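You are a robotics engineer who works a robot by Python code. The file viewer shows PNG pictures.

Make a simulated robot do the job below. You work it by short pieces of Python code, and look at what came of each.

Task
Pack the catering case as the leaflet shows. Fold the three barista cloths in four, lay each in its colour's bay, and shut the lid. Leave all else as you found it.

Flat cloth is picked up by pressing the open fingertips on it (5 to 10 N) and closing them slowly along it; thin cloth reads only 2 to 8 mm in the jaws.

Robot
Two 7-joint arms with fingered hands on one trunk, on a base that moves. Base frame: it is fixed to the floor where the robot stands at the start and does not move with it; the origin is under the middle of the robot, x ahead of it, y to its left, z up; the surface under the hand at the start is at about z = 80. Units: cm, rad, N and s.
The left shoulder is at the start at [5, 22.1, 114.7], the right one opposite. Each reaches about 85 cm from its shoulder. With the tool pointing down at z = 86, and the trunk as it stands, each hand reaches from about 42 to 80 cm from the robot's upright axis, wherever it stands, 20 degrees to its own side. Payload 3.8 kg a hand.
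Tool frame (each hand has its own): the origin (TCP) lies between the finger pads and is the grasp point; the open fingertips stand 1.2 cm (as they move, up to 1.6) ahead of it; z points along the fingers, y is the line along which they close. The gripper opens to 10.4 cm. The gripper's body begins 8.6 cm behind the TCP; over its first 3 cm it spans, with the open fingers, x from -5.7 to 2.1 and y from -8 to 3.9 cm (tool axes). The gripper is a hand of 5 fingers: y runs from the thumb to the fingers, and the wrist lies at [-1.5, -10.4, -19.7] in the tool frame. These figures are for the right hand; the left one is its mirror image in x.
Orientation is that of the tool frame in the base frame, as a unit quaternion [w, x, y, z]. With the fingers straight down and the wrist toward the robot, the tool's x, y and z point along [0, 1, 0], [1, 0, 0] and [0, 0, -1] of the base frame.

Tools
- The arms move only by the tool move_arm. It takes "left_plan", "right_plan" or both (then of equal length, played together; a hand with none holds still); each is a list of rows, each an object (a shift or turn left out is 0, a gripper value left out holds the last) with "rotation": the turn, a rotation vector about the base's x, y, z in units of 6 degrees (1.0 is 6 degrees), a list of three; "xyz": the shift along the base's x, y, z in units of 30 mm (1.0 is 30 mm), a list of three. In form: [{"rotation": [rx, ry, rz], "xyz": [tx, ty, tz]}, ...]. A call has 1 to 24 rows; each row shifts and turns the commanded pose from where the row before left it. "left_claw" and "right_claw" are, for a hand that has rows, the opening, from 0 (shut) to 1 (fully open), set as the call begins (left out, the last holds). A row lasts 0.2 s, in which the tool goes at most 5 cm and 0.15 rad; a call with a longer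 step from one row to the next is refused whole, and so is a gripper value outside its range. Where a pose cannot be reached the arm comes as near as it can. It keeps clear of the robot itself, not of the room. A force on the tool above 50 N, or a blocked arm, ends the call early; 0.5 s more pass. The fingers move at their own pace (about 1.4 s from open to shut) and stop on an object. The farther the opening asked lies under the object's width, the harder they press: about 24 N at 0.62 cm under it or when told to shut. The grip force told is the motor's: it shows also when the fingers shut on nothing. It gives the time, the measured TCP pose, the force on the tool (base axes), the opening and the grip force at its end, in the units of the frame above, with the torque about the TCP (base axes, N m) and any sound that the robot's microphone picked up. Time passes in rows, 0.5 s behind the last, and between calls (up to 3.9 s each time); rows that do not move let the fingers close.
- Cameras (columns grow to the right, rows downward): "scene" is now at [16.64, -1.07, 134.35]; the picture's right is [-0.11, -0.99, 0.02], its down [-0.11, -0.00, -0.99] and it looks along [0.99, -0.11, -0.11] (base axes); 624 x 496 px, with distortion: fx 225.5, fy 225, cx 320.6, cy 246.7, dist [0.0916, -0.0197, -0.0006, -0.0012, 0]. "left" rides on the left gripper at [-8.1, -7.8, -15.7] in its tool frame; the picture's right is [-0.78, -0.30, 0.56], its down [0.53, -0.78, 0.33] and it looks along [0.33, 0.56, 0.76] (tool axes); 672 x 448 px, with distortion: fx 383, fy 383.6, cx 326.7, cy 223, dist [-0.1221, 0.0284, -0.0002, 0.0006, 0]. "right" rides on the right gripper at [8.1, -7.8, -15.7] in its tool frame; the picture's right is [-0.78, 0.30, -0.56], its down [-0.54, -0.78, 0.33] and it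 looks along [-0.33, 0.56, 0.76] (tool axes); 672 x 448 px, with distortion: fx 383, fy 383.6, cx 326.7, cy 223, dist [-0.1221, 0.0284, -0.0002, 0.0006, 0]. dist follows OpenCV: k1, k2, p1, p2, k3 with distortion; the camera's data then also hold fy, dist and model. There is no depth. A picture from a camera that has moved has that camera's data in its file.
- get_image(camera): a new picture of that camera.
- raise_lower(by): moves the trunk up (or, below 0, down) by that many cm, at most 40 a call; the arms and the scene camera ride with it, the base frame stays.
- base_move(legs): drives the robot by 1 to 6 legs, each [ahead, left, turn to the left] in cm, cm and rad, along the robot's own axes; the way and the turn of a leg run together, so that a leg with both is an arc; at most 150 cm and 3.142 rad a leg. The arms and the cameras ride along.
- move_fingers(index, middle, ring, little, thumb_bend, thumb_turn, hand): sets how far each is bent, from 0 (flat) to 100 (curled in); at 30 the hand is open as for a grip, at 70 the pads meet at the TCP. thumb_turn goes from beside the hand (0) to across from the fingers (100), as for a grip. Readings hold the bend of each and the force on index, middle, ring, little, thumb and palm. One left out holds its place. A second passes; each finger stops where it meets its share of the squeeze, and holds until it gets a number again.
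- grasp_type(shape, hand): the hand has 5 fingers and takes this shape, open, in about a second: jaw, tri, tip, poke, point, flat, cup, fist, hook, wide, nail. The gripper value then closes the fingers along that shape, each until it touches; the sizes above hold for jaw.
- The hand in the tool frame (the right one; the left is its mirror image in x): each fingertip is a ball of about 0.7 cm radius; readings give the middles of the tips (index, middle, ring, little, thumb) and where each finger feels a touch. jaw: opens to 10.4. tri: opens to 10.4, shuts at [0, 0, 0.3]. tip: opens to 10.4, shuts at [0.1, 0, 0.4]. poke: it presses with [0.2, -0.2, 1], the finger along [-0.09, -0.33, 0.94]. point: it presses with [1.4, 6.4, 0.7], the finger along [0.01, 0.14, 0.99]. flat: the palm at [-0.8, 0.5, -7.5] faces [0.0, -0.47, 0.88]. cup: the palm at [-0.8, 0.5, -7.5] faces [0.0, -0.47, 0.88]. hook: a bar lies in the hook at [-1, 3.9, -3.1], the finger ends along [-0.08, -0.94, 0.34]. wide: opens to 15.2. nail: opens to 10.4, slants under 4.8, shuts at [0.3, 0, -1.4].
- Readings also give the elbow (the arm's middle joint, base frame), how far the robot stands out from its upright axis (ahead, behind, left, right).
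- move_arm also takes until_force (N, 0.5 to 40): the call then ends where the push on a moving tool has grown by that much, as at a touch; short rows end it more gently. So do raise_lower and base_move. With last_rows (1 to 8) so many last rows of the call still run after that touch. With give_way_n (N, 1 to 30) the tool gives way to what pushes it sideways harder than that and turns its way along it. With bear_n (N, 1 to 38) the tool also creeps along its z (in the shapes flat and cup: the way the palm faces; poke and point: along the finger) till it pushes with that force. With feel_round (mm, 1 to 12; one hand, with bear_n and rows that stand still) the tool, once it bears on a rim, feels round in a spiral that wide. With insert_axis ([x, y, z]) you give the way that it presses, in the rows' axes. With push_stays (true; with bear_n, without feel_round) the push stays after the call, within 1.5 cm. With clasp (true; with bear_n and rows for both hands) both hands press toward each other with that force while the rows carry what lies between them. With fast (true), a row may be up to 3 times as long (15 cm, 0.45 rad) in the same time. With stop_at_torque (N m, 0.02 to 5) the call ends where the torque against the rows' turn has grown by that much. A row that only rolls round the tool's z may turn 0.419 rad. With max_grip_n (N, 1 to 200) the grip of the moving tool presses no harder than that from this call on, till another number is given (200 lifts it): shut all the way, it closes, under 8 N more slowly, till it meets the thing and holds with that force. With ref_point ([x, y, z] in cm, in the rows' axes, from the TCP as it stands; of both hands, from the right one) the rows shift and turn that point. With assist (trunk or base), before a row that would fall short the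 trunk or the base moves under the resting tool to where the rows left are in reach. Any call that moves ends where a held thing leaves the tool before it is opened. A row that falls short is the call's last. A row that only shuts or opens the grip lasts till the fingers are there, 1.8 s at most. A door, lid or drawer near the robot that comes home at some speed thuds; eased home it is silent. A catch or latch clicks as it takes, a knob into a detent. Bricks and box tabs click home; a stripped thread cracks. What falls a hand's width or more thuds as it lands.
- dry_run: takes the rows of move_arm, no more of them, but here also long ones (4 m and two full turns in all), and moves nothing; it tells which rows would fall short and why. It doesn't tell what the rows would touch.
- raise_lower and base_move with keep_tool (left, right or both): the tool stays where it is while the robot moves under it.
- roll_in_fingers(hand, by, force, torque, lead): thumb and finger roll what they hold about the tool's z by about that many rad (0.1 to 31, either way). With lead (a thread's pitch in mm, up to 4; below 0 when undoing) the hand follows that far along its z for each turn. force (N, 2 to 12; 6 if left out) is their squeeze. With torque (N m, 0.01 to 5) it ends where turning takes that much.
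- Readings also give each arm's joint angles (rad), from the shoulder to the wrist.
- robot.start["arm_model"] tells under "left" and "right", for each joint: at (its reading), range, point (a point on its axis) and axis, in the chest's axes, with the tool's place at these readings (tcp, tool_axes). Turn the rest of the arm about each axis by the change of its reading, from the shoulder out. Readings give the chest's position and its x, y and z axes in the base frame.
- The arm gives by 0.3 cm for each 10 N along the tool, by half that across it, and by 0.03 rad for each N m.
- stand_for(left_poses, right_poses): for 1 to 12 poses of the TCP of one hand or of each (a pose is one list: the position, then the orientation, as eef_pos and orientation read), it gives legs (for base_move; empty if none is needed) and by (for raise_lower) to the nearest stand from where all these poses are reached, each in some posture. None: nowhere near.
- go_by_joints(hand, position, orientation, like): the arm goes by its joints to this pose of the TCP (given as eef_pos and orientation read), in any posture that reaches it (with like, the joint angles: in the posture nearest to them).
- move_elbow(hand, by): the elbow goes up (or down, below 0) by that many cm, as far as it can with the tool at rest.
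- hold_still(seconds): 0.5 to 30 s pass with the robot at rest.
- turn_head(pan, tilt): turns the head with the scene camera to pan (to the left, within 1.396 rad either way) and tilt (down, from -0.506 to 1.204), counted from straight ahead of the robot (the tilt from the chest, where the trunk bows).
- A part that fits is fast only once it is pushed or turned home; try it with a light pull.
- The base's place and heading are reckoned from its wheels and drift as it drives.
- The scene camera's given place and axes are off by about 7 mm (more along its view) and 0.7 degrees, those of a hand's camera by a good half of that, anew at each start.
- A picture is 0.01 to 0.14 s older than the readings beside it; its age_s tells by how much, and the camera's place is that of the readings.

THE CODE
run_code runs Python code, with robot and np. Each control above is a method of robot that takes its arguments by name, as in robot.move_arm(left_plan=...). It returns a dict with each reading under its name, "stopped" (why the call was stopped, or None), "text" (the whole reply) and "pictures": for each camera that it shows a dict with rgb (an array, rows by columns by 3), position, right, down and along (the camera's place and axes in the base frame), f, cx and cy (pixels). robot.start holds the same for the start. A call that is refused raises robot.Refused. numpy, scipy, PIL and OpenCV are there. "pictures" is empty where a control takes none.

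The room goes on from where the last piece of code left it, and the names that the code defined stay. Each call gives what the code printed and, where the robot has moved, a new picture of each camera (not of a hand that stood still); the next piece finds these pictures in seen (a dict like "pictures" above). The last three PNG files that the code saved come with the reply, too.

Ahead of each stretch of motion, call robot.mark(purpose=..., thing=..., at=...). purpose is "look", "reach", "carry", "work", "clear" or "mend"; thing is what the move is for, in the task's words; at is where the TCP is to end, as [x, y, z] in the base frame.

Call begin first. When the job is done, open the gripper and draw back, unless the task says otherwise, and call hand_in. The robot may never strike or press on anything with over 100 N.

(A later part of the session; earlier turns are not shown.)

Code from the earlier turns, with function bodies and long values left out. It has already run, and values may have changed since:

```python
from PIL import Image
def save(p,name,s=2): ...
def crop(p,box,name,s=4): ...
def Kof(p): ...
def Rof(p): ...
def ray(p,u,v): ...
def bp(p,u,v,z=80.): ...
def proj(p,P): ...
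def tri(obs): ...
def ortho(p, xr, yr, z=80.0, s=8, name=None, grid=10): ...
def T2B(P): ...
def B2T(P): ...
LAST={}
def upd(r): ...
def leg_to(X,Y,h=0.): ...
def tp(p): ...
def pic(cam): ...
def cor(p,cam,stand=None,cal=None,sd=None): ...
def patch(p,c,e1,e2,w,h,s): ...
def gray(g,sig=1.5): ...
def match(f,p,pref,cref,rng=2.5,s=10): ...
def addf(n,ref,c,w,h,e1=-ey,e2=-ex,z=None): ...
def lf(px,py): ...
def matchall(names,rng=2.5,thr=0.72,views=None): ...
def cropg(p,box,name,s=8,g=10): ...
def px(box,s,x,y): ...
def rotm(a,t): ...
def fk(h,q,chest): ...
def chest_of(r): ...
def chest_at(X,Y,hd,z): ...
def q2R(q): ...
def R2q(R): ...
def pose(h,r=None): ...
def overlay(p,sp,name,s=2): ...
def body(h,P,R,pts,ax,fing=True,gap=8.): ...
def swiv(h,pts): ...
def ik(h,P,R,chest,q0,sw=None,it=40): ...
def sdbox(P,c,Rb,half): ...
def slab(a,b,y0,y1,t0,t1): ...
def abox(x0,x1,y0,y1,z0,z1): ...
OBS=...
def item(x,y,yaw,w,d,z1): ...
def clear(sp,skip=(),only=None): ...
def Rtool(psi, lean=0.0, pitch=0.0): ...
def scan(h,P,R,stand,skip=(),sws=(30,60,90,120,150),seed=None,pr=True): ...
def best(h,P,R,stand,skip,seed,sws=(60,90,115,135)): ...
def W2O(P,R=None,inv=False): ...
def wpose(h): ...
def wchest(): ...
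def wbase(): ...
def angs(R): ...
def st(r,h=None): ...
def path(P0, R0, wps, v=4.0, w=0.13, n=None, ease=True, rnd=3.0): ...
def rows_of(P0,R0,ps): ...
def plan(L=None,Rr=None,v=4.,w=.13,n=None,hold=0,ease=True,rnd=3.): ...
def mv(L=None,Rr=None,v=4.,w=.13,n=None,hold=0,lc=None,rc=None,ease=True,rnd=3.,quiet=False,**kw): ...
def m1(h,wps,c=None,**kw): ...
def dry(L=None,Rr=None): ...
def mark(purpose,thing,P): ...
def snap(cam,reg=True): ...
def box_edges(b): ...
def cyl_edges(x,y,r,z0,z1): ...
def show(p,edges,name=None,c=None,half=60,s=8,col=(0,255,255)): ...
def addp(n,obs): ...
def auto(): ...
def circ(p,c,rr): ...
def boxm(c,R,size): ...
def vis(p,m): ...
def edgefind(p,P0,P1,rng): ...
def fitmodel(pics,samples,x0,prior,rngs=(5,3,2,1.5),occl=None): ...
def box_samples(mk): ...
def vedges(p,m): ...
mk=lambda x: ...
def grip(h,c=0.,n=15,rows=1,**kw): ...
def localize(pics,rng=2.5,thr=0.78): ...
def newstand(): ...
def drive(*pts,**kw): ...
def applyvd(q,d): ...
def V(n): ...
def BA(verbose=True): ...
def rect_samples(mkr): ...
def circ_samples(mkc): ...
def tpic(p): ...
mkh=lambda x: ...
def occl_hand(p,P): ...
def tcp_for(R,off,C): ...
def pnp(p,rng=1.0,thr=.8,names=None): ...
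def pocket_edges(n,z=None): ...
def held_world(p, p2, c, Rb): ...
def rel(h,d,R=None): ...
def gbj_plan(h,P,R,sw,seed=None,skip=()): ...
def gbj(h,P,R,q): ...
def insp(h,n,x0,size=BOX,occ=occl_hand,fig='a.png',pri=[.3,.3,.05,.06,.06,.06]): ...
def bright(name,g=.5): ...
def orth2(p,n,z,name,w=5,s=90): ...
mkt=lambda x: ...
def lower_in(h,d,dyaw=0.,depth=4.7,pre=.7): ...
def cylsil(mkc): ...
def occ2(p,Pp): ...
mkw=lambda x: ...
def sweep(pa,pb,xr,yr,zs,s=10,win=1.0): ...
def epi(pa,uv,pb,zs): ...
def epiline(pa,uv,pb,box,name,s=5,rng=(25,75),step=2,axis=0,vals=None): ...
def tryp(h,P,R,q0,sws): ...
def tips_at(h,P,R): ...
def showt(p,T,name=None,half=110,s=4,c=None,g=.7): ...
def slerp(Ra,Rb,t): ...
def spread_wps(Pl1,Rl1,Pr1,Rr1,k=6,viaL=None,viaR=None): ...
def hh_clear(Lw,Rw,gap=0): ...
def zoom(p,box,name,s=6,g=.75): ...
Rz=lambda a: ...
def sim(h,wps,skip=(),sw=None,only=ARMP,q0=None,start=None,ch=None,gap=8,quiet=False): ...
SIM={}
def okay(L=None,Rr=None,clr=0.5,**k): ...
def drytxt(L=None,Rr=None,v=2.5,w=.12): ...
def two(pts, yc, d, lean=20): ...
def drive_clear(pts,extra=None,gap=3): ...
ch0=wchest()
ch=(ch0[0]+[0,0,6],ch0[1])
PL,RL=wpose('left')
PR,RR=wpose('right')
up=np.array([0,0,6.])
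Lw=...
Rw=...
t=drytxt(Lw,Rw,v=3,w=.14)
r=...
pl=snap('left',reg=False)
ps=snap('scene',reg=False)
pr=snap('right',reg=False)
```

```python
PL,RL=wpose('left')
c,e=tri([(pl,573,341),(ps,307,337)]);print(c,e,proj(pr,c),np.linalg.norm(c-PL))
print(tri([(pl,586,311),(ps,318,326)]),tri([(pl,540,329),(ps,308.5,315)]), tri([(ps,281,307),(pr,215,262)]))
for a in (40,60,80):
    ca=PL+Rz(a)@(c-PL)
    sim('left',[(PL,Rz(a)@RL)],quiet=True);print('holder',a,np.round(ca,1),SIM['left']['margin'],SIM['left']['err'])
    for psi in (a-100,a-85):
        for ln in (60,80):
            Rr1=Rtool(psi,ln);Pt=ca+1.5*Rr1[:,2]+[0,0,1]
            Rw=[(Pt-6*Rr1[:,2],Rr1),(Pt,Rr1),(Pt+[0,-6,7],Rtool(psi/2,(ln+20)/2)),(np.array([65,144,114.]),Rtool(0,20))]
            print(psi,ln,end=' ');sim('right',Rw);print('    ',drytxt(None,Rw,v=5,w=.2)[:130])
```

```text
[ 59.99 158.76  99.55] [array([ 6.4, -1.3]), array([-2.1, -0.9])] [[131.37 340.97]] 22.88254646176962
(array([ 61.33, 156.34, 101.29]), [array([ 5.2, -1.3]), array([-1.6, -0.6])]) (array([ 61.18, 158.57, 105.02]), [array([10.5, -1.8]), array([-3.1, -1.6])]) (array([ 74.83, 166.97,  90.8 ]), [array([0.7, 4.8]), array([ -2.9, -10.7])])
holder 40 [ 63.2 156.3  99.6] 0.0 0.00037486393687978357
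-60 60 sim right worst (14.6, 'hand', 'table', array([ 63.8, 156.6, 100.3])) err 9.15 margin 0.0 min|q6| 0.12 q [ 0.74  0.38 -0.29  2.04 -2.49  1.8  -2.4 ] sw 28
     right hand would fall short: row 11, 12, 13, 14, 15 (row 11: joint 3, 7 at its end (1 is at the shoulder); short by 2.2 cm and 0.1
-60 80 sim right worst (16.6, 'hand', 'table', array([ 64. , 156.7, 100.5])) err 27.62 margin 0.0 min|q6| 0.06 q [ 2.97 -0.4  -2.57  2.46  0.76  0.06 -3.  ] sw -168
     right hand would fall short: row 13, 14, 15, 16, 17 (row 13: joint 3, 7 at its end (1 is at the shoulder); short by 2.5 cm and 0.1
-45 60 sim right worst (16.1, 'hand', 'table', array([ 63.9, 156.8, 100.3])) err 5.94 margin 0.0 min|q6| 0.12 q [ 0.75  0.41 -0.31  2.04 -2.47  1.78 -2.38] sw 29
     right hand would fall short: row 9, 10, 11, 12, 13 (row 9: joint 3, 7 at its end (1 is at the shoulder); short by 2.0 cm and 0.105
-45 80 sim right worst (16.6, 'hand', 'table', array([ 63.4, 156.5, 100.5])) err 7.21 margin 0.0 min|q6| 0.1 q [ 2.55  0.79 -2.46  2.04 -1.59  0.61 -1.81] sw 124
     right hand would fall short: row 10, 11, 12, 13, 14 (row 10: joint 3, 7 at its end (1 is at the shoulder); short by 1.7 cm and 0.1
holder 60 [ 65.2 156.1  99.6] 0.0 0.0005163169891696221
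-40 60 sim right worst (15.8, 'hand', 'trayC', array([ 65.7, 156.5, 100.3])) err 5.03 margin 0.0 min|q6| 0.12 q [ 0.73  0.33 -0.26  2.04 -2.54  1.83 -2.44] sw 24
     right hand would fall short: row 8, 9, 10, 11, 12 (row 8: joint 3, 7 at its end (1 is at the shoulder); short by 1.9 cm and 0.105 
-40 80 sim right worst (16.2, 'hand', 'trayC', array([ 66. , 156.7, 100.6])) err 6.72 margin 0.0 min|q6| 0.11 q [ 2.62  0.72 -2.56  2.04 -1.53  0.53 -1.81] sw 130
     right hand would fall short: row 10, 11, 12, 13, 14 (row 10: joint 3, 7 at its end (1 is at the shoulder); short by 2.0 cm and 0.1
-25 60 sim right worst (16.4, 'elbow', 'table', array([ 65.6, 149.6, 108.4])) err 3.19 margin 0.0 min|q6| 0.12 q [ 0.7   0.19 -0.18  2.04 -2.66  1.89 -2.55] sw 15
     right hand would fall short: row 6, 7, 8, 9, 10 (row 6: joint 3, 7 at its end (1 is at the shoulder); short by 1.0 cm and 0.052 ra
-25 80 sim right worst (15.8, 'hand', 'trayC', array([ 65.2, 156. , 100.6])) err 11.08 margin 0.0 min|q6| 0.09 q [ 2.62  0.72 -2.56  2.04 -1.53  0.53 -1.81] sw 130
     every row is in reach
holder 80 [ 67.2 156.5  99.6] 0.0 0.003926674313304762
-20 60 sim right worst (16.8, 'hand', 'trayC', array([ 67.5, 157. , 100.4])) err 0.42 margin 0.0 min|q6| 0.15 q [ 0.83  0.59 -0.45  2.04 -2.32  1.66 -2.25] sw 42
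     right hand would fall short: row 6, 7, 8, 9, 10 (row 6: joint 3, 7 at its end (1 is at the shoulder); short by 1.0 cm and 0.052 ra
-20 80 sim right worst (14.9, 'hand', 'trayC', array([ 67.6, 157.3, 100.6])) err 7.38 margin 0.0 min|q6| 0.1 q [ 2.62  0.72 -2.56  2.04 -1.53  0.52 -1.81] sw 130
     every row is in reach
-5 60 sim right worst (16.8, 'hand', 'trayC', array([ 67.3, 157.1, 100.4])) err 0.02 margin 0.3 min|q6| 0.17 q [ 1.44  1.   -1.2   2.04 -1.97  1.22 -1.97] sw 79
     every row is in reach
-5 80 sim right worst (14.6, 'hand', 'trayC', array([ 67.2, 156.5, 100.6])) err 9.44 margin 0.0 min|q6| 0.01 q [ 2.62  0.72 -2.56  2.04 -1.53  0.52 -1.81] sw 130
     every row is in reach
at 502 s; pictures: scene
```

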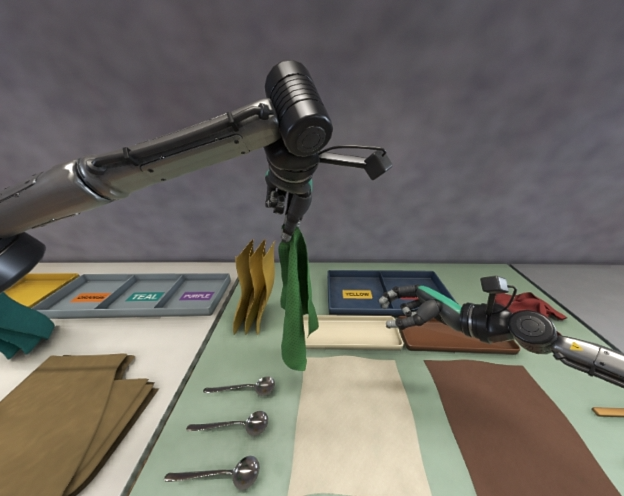

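```python
pl=snap('left',reg=False);ps=snap('scene',reg=False);pr=snap('right',reg=False)
a=zoom(ps,(265,280,345,380),'s.png',8,g=.6);b=zoom(pl,(470,220,670,420),'l.png',4,g=.6);Image.fromarray(np.hstack([a,b])).save('l.png');zoom(pr,(40,200,280,420),'r.png',4,g=.6)
q0=np.array(LAST['right_joint angles']);ch=wchest()
def jpath(h,q1,n=13,gap=4):
    q0=np.array(LAST[h+'_joint angles']);ch=wchest();o='left' if h=='right' else 'right';Bo=body(o,*fk(o,np.array(LAST[o+'_joint angles']),ch),gap=1)
    Pa,Pb=fk(h,q0,ch)[0],fk(h,q1,ch)[0];u=(Pb-Pa)/np.linalg.norm(Pb-Pa);dev=0
    for t in np.linspace(0,1,n):
        F=fk(h,q0+(q1-q0)*t,ch);B=body(h,*F,gap=gap);s_=np.clip((F[0]-Pa)@u,0,np.linalg.norm(Pb-Pa));d=np.linalg.norm(F[0]-Pa-s_*u)
        print(np.round(F[0],1),'dev',round(d,1),clear(B),'other',round(min(np.linalg.norm(a[0]-b[0])-a[1]-b[1] for a in B for b in Bo),1),'maxY',round(max(s[0][1]+s[1] for s in B),1))
for Pe,Re in (([60,147,101.5],Rtool(-30,80)),([64,141,103],Rtool(-10,75))):
  for sw in (45,70):
    q1,ep,er=ik('right',np.array(Pe,float),Re,ch,np.array([.35,.61,-.5,1.67,2.19,-.88,.09]),np.radians(sw),80);print(sw,np.round(q1,2),ep)
    if sw==70: jpath('right',q1,9)
```

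```text
45 [-0.16  0.75 -0.45  2.23 -0.49 -0.41  2.5 ] 0.0010721700002003216
70 [ 0.26  1.07 -0.94  2.23  2.35  0.64 -0.04] 0.0011848366557407563
[ 63.9 141.1 103. ] dev 0.0 (17.7, 'fing', 'trayC') other 20.3 maxY 142.6
[ 61.7 144.8 106.1] dev 4.0 (19.3, 'fing', 'trayC') other 20.5 maxY 146.3
[ 61.3 146.4 109. ] dev 7.1 (20.3, 'hand', 'table') other 17.8 maxY 149.4
[ 61.8 146.6 110.1] dev 8.3 (19.6, 'cam', 'table') other 15.7 maxY 150.5
[ 62.3 146.5 109.5] dev 7.7 (14.8, 'cam', 'table') other 14.6 maxY 150.1
[ 62.2 146.7 108. ] dev 6.2 (15.9, 'cam', 'table') other 15.6 maxY 150.1
[ 61.6 147.  106.2] dev 4.6 (19.6, 'wrist', 'table') other 16.8 maxY 149.4
[ 60.9 147.2 104.2] dev 2.8 (18.5, 'wrist', 'table') other 19.1 maxY 148.8
[ 60.  147.  101.5] dev 0.0 (16.8, 'fing', 'table') other 22.4 maxY 149.4
45 [-0.04  0.68 -0.09  1.98  1.49 -0.56  0.6 ] 0.000780884887978154
70 [ 0.11  1.05 -0.42  1.98  1.83 -0.22  0.51] 0.018610056852354603
[ 63.9 141.1 103. ] dev 0.0 (17.7, 'fing', 'trayC') other 20.3 maxY 142.6
[ 65.8 142.  107.8] dev 5.2 (19.5, 'fing', 'trayC') other 20.8 maxY 143.4
[ 68.8 140.2 110.2] dev 8.7 (20.2, 'hand', 'trayC') other 21.5 maxY 143.3
[ 71.2 137.3 109.4] dev 10.3 (20.8, 'hand', 'trayC') other 22.0 maxY 142.2
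[ 71.9 135.4 106. ] dev 10.2 (16.7, 'cam', 'table') other 23.2 maxY 141.0
[ 70.7 135.5 102.2] dev 8.7 (16.8, 'cam', 'table') other 24.1 maxY 140.3
[ 68.1 137.4  99.9] dev 6.2 (15.6, 'thumb', 'trayC') other 25.4 maxY 140.4
[ 65.5 139.8 100.4] dev 3.2 (17.4, 'fing', 'trayC') other 24.1 maxY 141.6
[ 64. 141. 103.] dev 0.0 (17.1, 'fing', 'trayC') other 23.6 maxY 142.5
at 502 s; pictures: s.png, l.png, r.png
```

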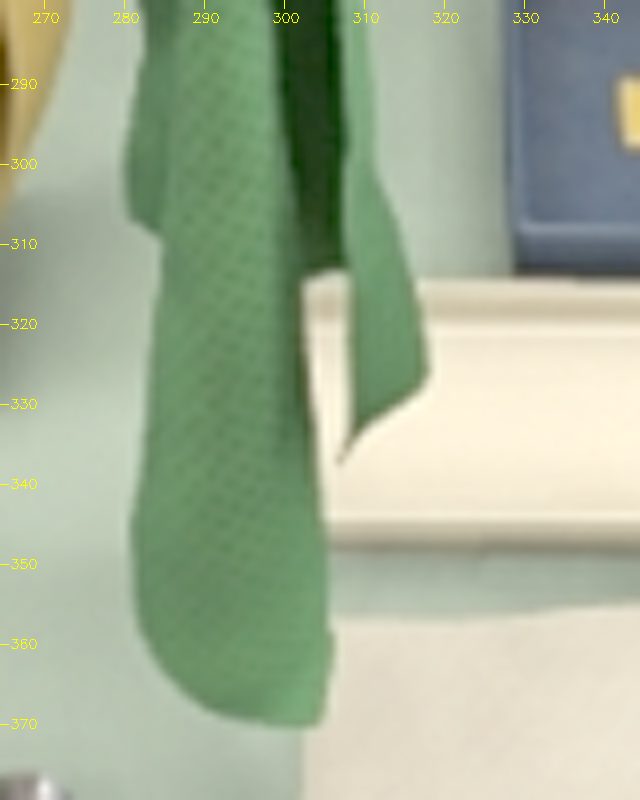

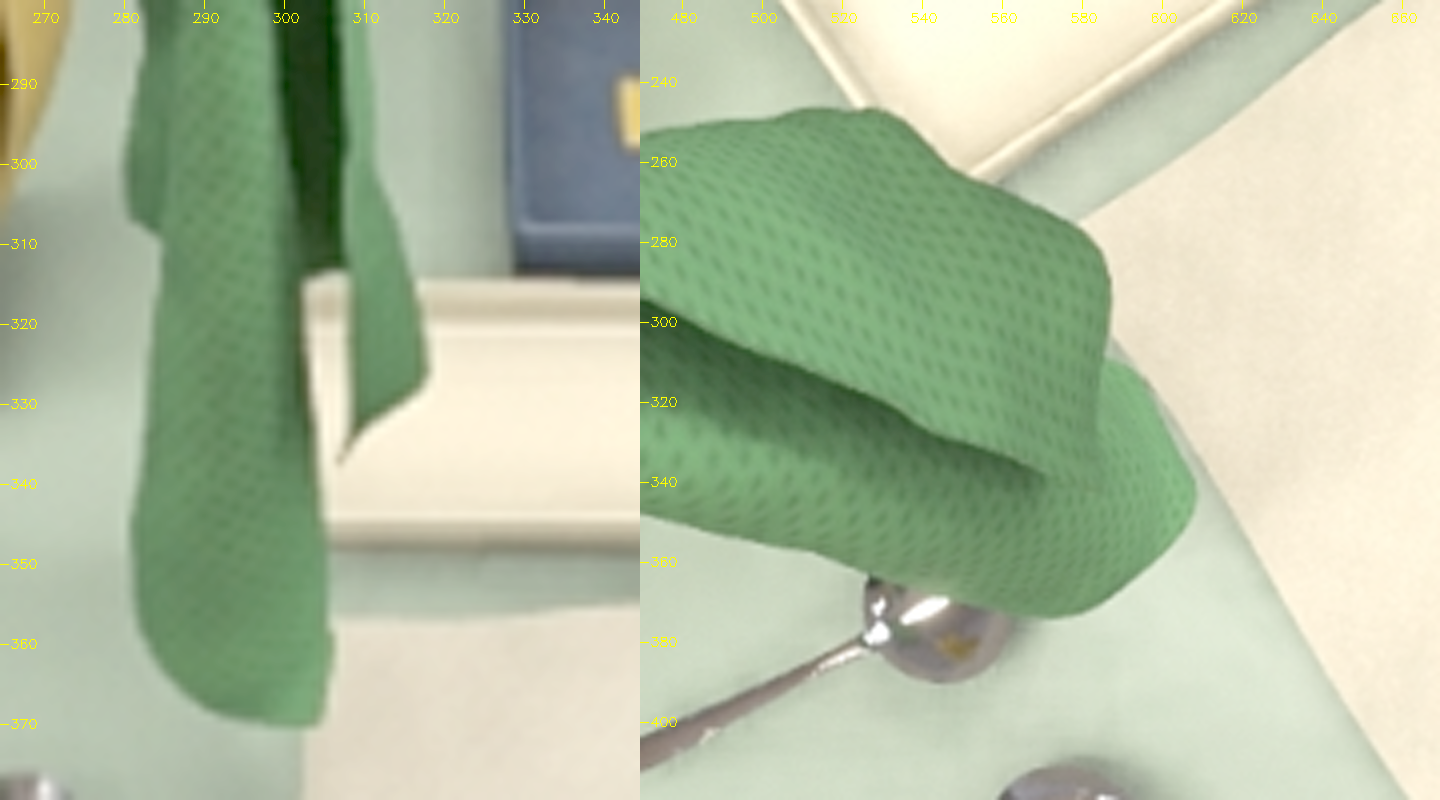

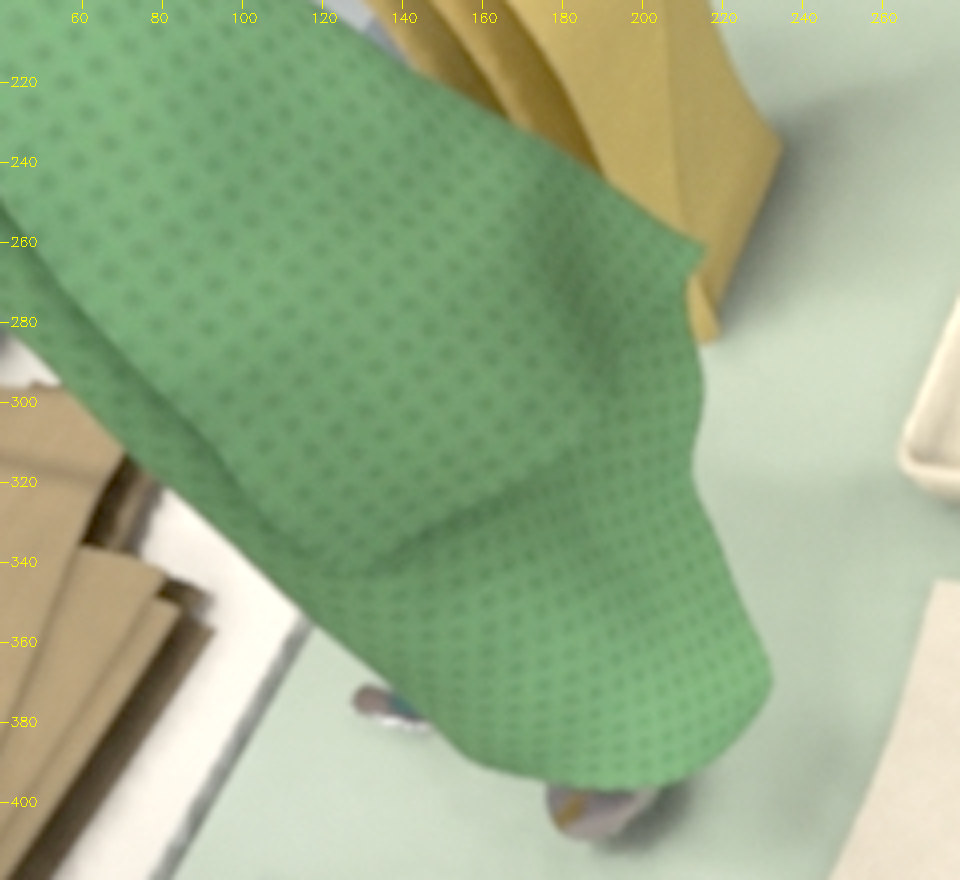

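```python
import inspect
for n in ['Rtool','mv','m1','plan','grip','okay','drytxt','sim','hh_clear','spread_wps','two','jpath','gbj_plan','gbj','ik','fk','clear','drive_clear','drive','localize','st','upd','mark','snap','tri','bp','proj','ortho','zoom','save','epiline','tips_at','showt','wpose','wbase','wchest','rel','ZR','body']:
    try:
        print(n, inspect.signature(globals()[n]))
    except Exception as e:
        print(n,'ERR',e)
ps=snap('scene');pl_=snap('left');pr=snap('right')
print(ps.keys())
save(ps['rgb'],'a_scene.png') if False else None
```

```text
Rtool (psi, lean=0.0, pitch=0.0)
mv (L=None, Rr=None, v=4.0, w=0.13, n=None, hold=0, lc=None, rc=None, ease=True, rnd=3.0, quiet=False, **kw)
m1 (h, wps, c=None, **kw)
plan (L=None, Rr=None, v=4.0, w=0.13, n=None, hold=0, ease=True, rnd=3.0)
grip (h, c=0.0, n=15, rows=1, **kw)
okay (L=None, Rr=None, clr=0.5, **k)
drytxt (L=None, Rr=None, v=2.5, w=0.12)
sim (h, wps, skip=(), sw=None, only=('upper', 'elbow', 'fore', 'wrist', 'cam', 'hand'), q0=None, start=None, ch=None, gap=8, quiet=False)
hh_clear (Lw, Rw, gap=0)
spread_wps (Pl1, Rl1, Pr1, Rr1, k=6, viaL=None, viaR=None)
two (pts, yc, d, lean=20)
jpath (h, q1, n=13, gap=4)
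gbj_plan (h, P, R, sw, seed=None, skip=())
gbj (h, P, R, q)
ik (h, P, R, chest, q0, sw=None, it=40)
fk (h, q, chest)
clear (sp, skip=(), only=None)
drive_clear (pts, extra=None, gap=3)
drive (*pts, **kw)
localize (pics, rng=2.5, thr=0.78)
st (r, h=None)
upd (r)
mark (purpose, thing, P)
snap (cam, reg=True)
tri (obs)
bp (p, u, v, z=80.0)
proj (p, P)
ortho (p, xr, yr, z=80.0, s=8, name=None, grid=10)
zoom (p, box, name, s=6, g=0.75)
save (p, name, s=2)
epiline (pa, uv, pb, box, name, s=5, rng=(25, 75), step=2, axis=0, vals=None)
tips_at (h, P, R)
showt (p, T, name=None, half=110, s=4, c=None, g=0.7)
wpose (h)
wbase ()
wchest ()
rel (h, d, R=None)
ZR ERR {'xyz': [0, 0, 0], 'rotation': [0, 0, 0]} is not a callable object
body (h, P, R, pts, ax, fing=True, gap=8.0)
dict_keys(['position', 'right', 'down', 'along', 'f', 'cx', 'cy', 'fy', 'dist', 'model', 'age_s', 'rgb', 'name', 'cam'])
at 502 s; pictures: none, as the robot has not moved
```

```python
save(ps,'a_scene.png');save(pl_,'a_left.png');save(pr,'a_right.png')
print(wpose('left'),wpose('right'),wbase(),wchest())
```

```text
(array([ 64.94, 161.97, 121.66]), array([[-0.  ,  1.  , -0.  ],
       [ 0.96,  0.  ,  0.28],
       [ 0.28,  0.  , -0.96]])) (array([ 64.12, 141.2 , 103.04]), array([[ 0.  ,  1.  , -0.  ],
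       [ 0.47,  0.  ,  0.88],
       [ 0.88, -0.  , -0.47]])) (np.float64(15.04485266564277), np.float64(154.98201373972478), np.float64(0.00014723803498333052)) (array([ 13.54, 155.05, 126.19]), array([[ 1.  , -0.01,  0.04],
       [ 0.01,  1.  ,  0.  ],
       [-0.04,  0.  ,  1.  ]]))
at 502 s; pictures: a_scene.png, a_left.png, a_right.png
```

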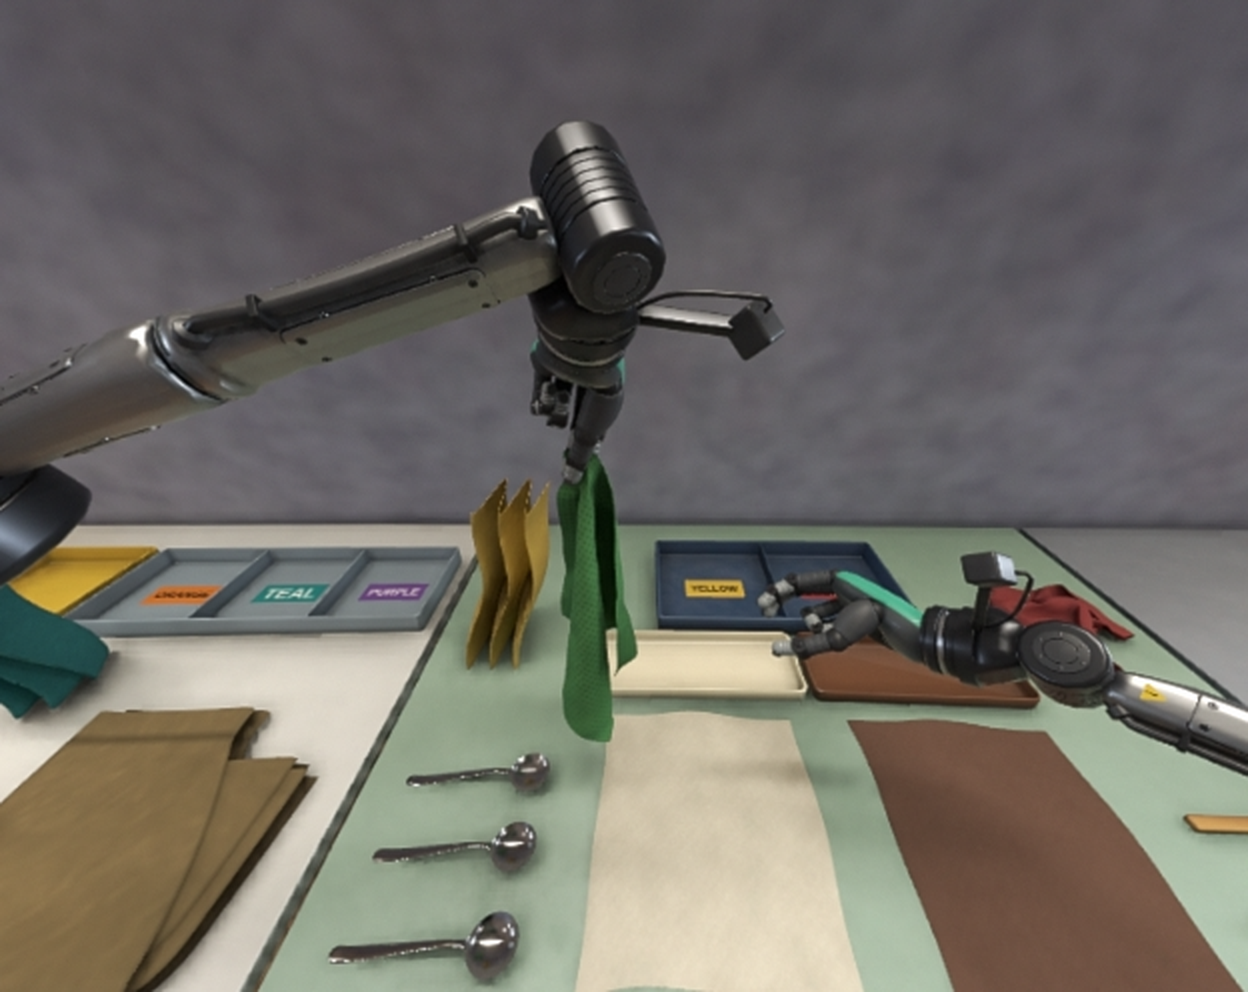

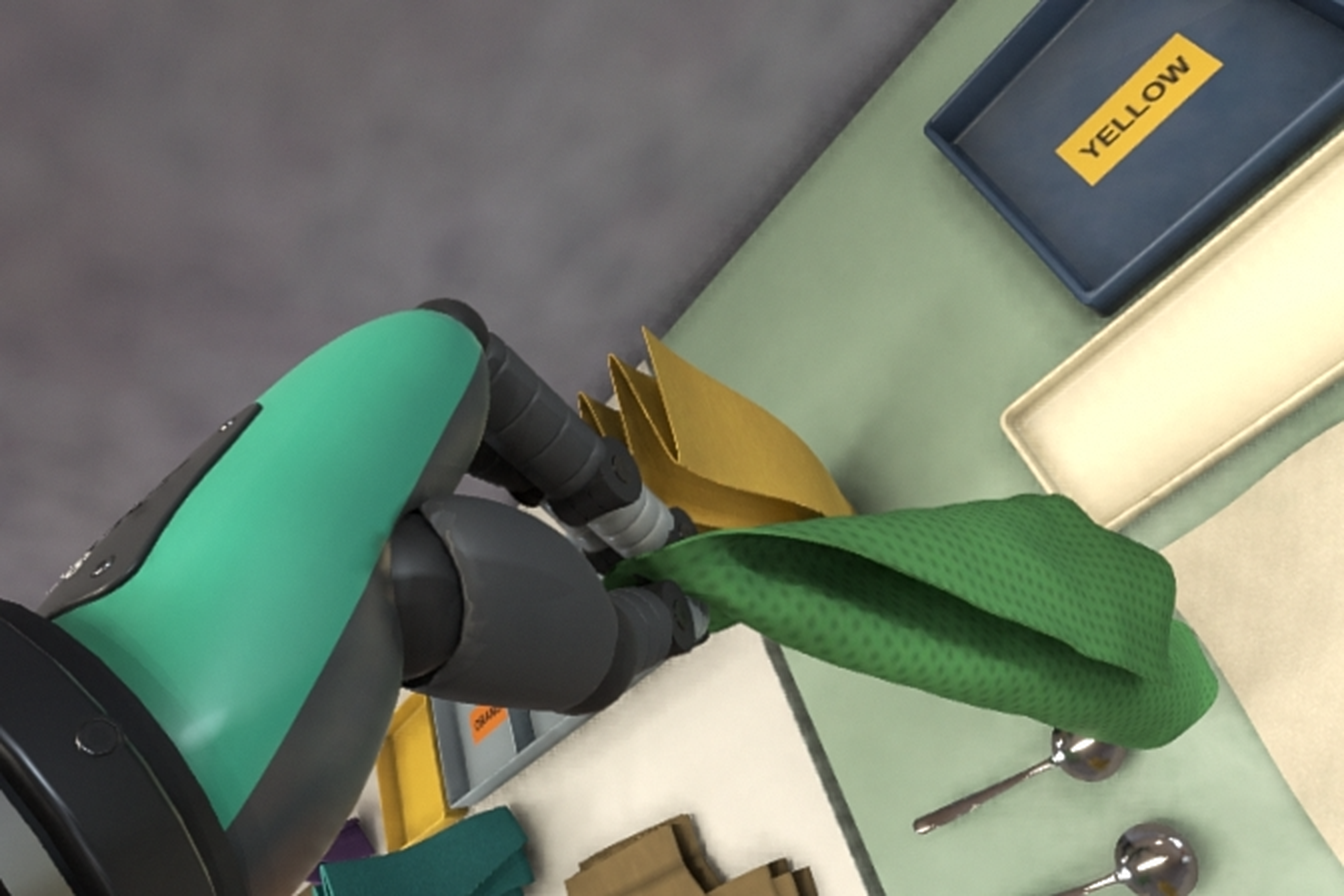

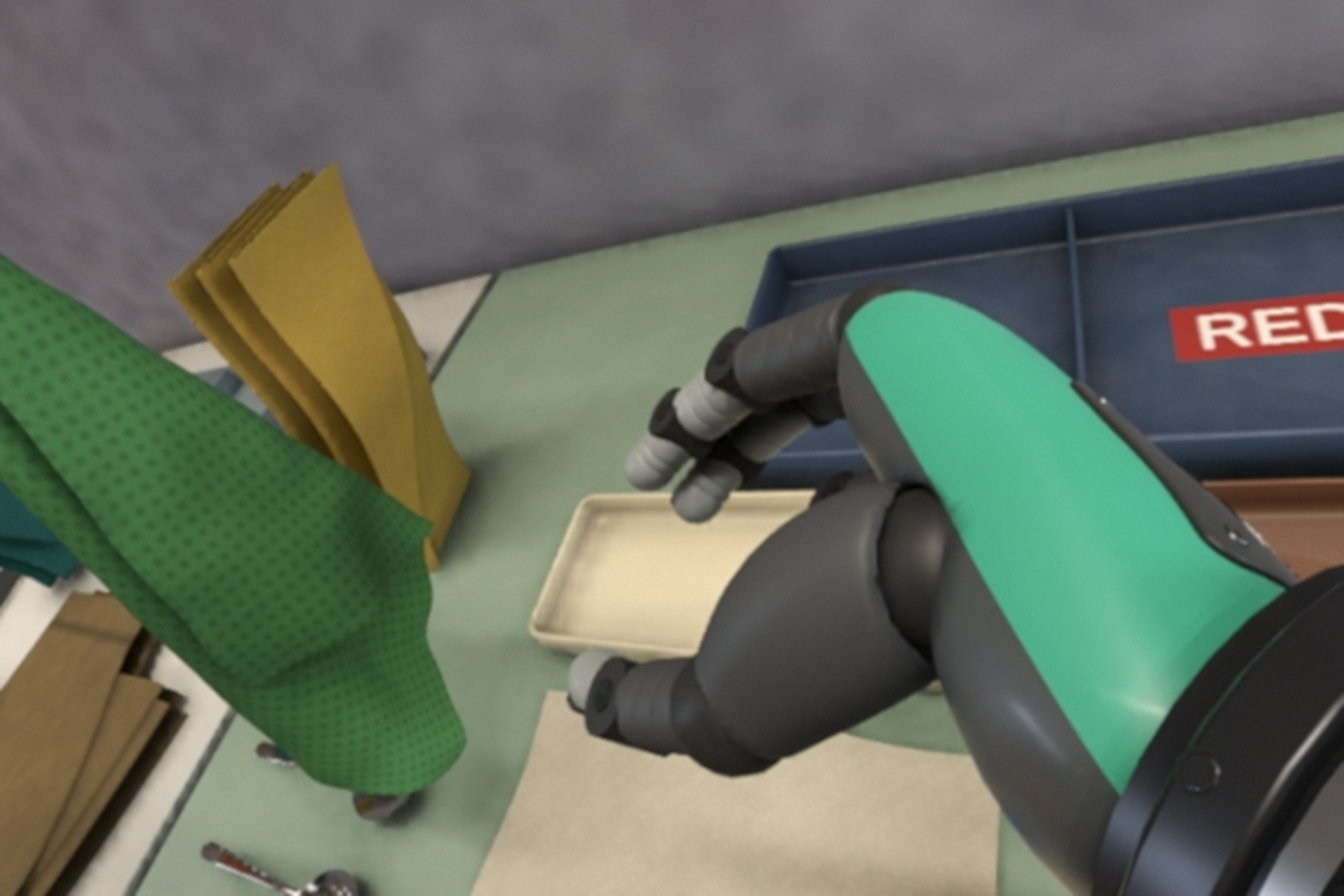

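```python
zoom(ps,(265,220,345,385),'z1.png',s=6)
zoom(pl_,(480,230,630,390),'z2.png',s=6)
zoom(pr,(40,220,260,420),'z3.png',s=5)
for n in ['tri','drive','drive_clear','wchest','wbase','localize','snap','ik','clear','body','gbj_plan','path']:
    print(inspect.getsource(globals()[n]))
print(OBS)
```

```text
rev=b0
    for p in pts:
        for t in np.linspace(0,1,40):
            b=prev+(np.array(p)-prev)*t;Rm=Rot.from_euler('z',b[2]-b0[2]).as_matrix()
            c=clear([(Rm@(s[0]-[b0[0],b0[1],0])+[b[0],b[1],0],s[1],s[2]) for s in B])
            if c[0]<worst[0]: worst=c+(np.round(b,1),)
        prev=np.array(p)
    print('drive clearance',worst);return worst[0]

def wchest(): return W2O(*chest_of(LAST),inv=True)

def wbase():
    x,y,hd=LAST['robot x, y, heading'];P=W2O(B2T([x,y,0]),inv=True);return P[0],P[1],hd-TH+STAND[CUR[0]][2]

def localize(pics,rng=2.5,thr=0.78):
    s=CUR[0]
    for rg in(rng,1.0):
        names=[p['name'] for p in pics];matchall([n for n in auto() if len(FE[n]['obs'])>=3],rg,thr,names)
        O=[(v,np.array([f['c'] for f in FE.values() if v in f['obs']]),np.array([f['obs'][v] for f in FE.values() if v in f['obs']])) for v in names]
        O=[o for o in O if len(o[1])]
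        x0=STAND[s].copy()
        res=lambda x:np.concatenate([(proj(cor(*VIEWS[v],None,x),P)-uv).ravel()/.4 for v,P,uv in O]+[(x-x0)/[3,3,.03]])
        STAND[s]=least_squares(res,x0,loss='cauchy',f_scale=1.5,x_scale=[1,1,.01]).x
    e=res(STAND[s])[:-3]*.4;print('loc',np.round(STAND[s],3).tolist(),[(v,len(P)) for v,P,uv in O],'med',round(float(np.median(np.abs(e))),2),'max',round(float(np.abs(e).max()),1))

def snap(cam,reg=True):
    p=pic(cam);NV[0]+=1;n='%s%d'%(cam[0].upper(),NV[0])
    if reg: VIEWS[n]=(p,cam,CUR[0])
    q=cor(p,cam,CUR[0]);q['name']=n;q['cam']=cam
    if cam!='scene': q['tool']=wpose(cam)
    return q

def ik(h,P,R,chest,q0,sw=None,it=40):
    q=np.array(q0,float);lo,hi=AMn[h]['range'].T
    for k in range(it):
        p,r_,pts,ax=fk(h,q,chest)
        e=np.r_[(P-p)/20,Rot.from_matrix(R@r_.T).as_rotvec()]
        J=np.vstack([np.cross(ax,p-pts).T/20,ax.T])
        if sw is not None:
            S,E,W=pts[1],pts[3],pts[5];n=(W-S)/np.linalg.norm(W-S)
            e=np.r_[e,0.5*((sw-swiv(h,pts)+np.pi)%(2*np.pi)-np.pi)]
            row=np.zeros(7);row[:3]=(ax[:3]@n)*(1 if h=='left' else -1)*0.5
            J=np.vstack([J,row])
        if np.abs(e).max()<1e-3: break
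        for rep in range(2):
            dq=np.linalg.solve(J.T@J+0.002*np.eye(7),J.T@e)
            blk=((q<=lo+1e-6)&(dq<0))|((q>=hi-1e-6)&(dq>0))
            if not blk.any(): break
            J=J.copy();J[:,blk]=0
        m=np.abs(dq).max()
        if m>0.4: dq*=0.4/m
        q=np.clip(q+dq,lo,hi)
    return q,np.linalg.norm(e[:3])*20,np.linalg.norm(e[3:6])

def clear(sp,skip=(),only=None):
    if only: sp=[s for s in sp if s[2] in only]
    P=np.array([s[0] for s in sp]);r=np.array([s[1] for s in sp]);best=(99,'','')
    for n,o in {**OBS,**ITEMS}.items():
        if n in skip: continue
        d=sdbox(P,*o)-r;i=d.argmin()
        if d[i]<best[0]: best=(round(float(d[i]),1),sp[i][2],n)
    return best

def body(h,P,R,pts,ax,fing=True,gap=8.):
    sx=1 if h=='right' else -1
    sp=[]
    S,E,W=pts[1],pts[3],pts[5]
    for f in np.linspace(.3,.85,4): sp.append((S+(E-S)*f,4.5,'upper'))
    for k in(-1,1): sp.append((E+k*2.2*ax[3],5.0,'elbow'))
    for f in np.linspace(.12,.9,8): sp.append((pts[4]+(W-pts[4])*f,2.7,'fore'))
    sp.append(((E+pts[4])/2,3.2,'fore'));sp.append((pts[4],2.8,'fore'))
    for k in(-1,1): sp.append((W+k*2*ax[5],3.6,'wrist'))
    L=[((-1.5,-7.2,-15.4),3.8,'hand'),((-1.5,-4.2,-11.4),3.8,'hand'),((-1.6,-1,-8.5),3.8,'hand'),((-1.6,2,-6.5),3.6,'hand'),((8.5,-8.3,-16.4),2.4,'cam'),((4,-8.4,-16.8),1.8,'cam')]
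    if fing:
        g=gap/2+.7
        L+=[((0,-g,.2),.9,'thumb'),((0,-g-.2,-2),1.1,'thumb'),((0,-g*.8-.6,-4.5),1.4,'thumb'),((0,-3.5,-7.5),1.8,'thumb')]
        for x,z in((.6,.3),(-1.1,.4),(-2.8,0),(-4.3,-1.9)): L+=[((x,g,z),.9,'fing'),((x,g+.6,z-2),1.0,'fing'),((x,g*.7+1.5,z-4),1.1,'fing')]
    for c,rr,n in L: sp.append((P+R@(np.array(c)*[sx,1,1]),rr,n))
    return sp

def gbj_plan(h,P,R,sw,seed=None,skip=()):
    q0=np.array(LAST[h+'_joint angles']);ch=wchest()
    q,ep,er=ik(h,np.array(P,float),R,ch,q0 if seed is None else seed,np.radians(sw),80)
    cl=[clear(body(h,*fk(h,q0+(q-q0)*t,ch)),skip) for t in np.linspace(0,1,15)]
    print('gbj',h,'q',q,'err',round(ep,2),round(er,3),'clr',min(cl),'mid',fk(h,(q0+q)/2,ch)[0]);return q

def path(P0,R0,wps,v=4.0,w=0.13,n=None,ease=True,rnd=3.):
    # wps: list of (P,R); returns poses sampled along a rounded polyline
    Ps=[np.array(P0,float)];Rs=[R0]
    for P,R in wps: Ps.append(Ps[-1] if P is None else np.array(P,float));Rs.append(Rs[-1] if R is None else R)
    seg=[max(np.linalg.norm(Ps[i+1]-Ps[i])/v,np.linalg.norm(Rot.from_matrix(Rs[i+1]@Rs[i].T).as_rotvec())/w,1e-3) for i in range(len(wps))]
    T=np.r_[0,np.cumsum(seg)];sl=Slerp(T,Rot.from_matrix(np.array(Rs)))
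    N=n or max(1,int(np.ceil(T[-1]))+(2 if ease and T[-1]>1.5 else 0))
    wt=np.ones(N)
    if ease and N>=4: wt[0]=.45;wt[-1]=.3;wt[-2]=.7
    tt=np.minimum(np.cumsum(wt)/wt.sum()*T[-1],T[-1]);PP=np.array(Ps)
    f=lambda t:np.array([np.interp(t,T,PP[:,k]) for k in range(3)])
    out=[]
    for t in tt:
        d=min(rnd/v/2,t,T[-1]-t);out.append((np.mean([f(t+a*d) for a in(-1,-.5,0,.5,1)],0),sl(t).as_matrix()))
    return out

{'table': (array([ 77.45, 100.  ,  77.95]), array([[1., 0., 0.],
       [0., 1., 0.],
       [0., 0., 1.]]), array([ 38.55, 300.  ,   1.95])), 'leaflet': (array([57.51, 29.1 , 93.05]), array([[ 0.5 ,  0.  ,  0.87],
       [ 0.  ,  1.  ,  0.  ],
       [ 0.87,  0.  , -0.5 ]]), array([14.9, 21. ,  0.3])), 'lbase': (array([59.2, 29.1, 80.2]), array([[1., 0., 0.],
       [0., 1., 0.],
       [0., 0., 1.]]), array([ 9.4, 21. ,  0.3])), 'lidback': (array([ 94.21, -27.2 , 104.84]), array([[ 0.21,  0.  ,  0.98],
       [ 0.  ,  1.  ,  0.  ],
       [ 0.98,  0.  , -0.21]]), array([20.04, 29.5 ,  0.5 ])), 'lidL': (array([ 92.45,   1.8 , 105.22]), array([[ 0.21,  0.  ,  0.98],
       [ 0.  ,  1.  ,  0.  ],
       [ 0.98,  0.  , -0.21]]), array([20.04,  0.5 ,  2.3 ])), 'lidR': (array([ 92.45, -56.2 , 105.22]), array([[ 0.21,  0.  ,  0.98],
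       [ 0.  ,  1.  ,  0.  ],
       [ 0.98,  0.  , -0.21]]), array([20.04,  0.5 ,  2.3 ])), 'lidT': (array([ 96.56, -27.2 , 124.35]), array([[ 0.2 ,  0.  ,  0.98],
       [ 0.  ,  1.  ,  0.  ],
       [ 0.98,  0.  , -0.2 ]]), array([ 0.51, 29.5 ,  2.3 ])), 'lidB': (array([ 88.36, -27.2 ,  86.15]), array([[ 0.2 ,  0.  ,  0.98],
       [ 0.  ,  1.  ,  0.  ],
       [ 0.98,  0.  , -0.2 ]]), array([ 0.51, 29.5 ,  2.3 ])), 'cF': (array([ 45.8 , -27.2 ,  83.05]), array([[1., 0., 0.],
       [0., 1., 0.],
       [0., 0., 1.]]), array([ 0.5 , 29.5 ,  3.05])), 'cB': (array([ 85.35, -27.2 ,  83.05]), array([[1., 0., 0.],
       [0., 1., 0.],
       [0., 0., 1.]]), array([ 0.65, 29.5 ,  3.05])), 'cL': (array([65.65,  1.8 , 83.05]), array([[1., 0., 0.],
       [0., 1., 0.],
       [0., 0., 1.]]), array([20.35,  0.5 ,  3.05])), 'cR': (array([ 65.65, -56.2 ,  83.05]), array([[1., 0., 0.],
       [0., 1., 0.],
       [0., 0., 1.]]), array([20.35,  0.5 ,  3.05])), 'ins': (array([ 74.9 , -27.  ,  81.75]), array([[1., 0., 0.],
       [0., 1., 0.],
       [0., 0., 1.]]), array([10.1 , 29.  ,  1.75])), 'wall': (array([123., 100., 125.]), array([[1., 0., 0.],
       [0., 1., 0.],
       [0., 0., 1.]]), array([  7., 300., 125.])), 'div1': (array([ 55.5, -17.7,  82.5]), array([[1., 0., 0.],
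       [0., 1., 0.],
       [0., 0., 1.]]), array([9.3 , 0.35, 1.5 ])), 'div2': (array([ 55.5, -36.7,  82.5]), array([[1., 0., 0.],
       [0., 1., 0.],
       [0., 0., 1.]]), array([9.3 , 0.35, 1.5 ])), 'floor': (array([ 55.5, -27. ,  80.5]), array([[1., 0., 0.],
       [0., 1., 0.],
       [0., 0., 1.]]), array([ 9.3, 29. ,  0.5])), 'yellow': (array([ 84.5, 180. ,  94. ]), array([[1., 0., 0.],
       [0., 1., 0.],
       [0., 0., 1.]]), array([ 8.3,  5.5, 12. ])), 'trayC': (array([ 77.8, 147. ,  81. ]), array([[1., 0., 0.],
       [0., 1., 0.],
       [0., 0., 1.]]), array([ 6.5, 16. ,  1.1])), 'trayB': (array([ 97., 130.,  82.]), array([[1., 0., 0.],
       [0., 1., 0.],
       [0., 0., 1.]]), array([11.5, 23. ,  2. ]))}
at 502 s; pictures: z1.png, z2.png, z3.png
```

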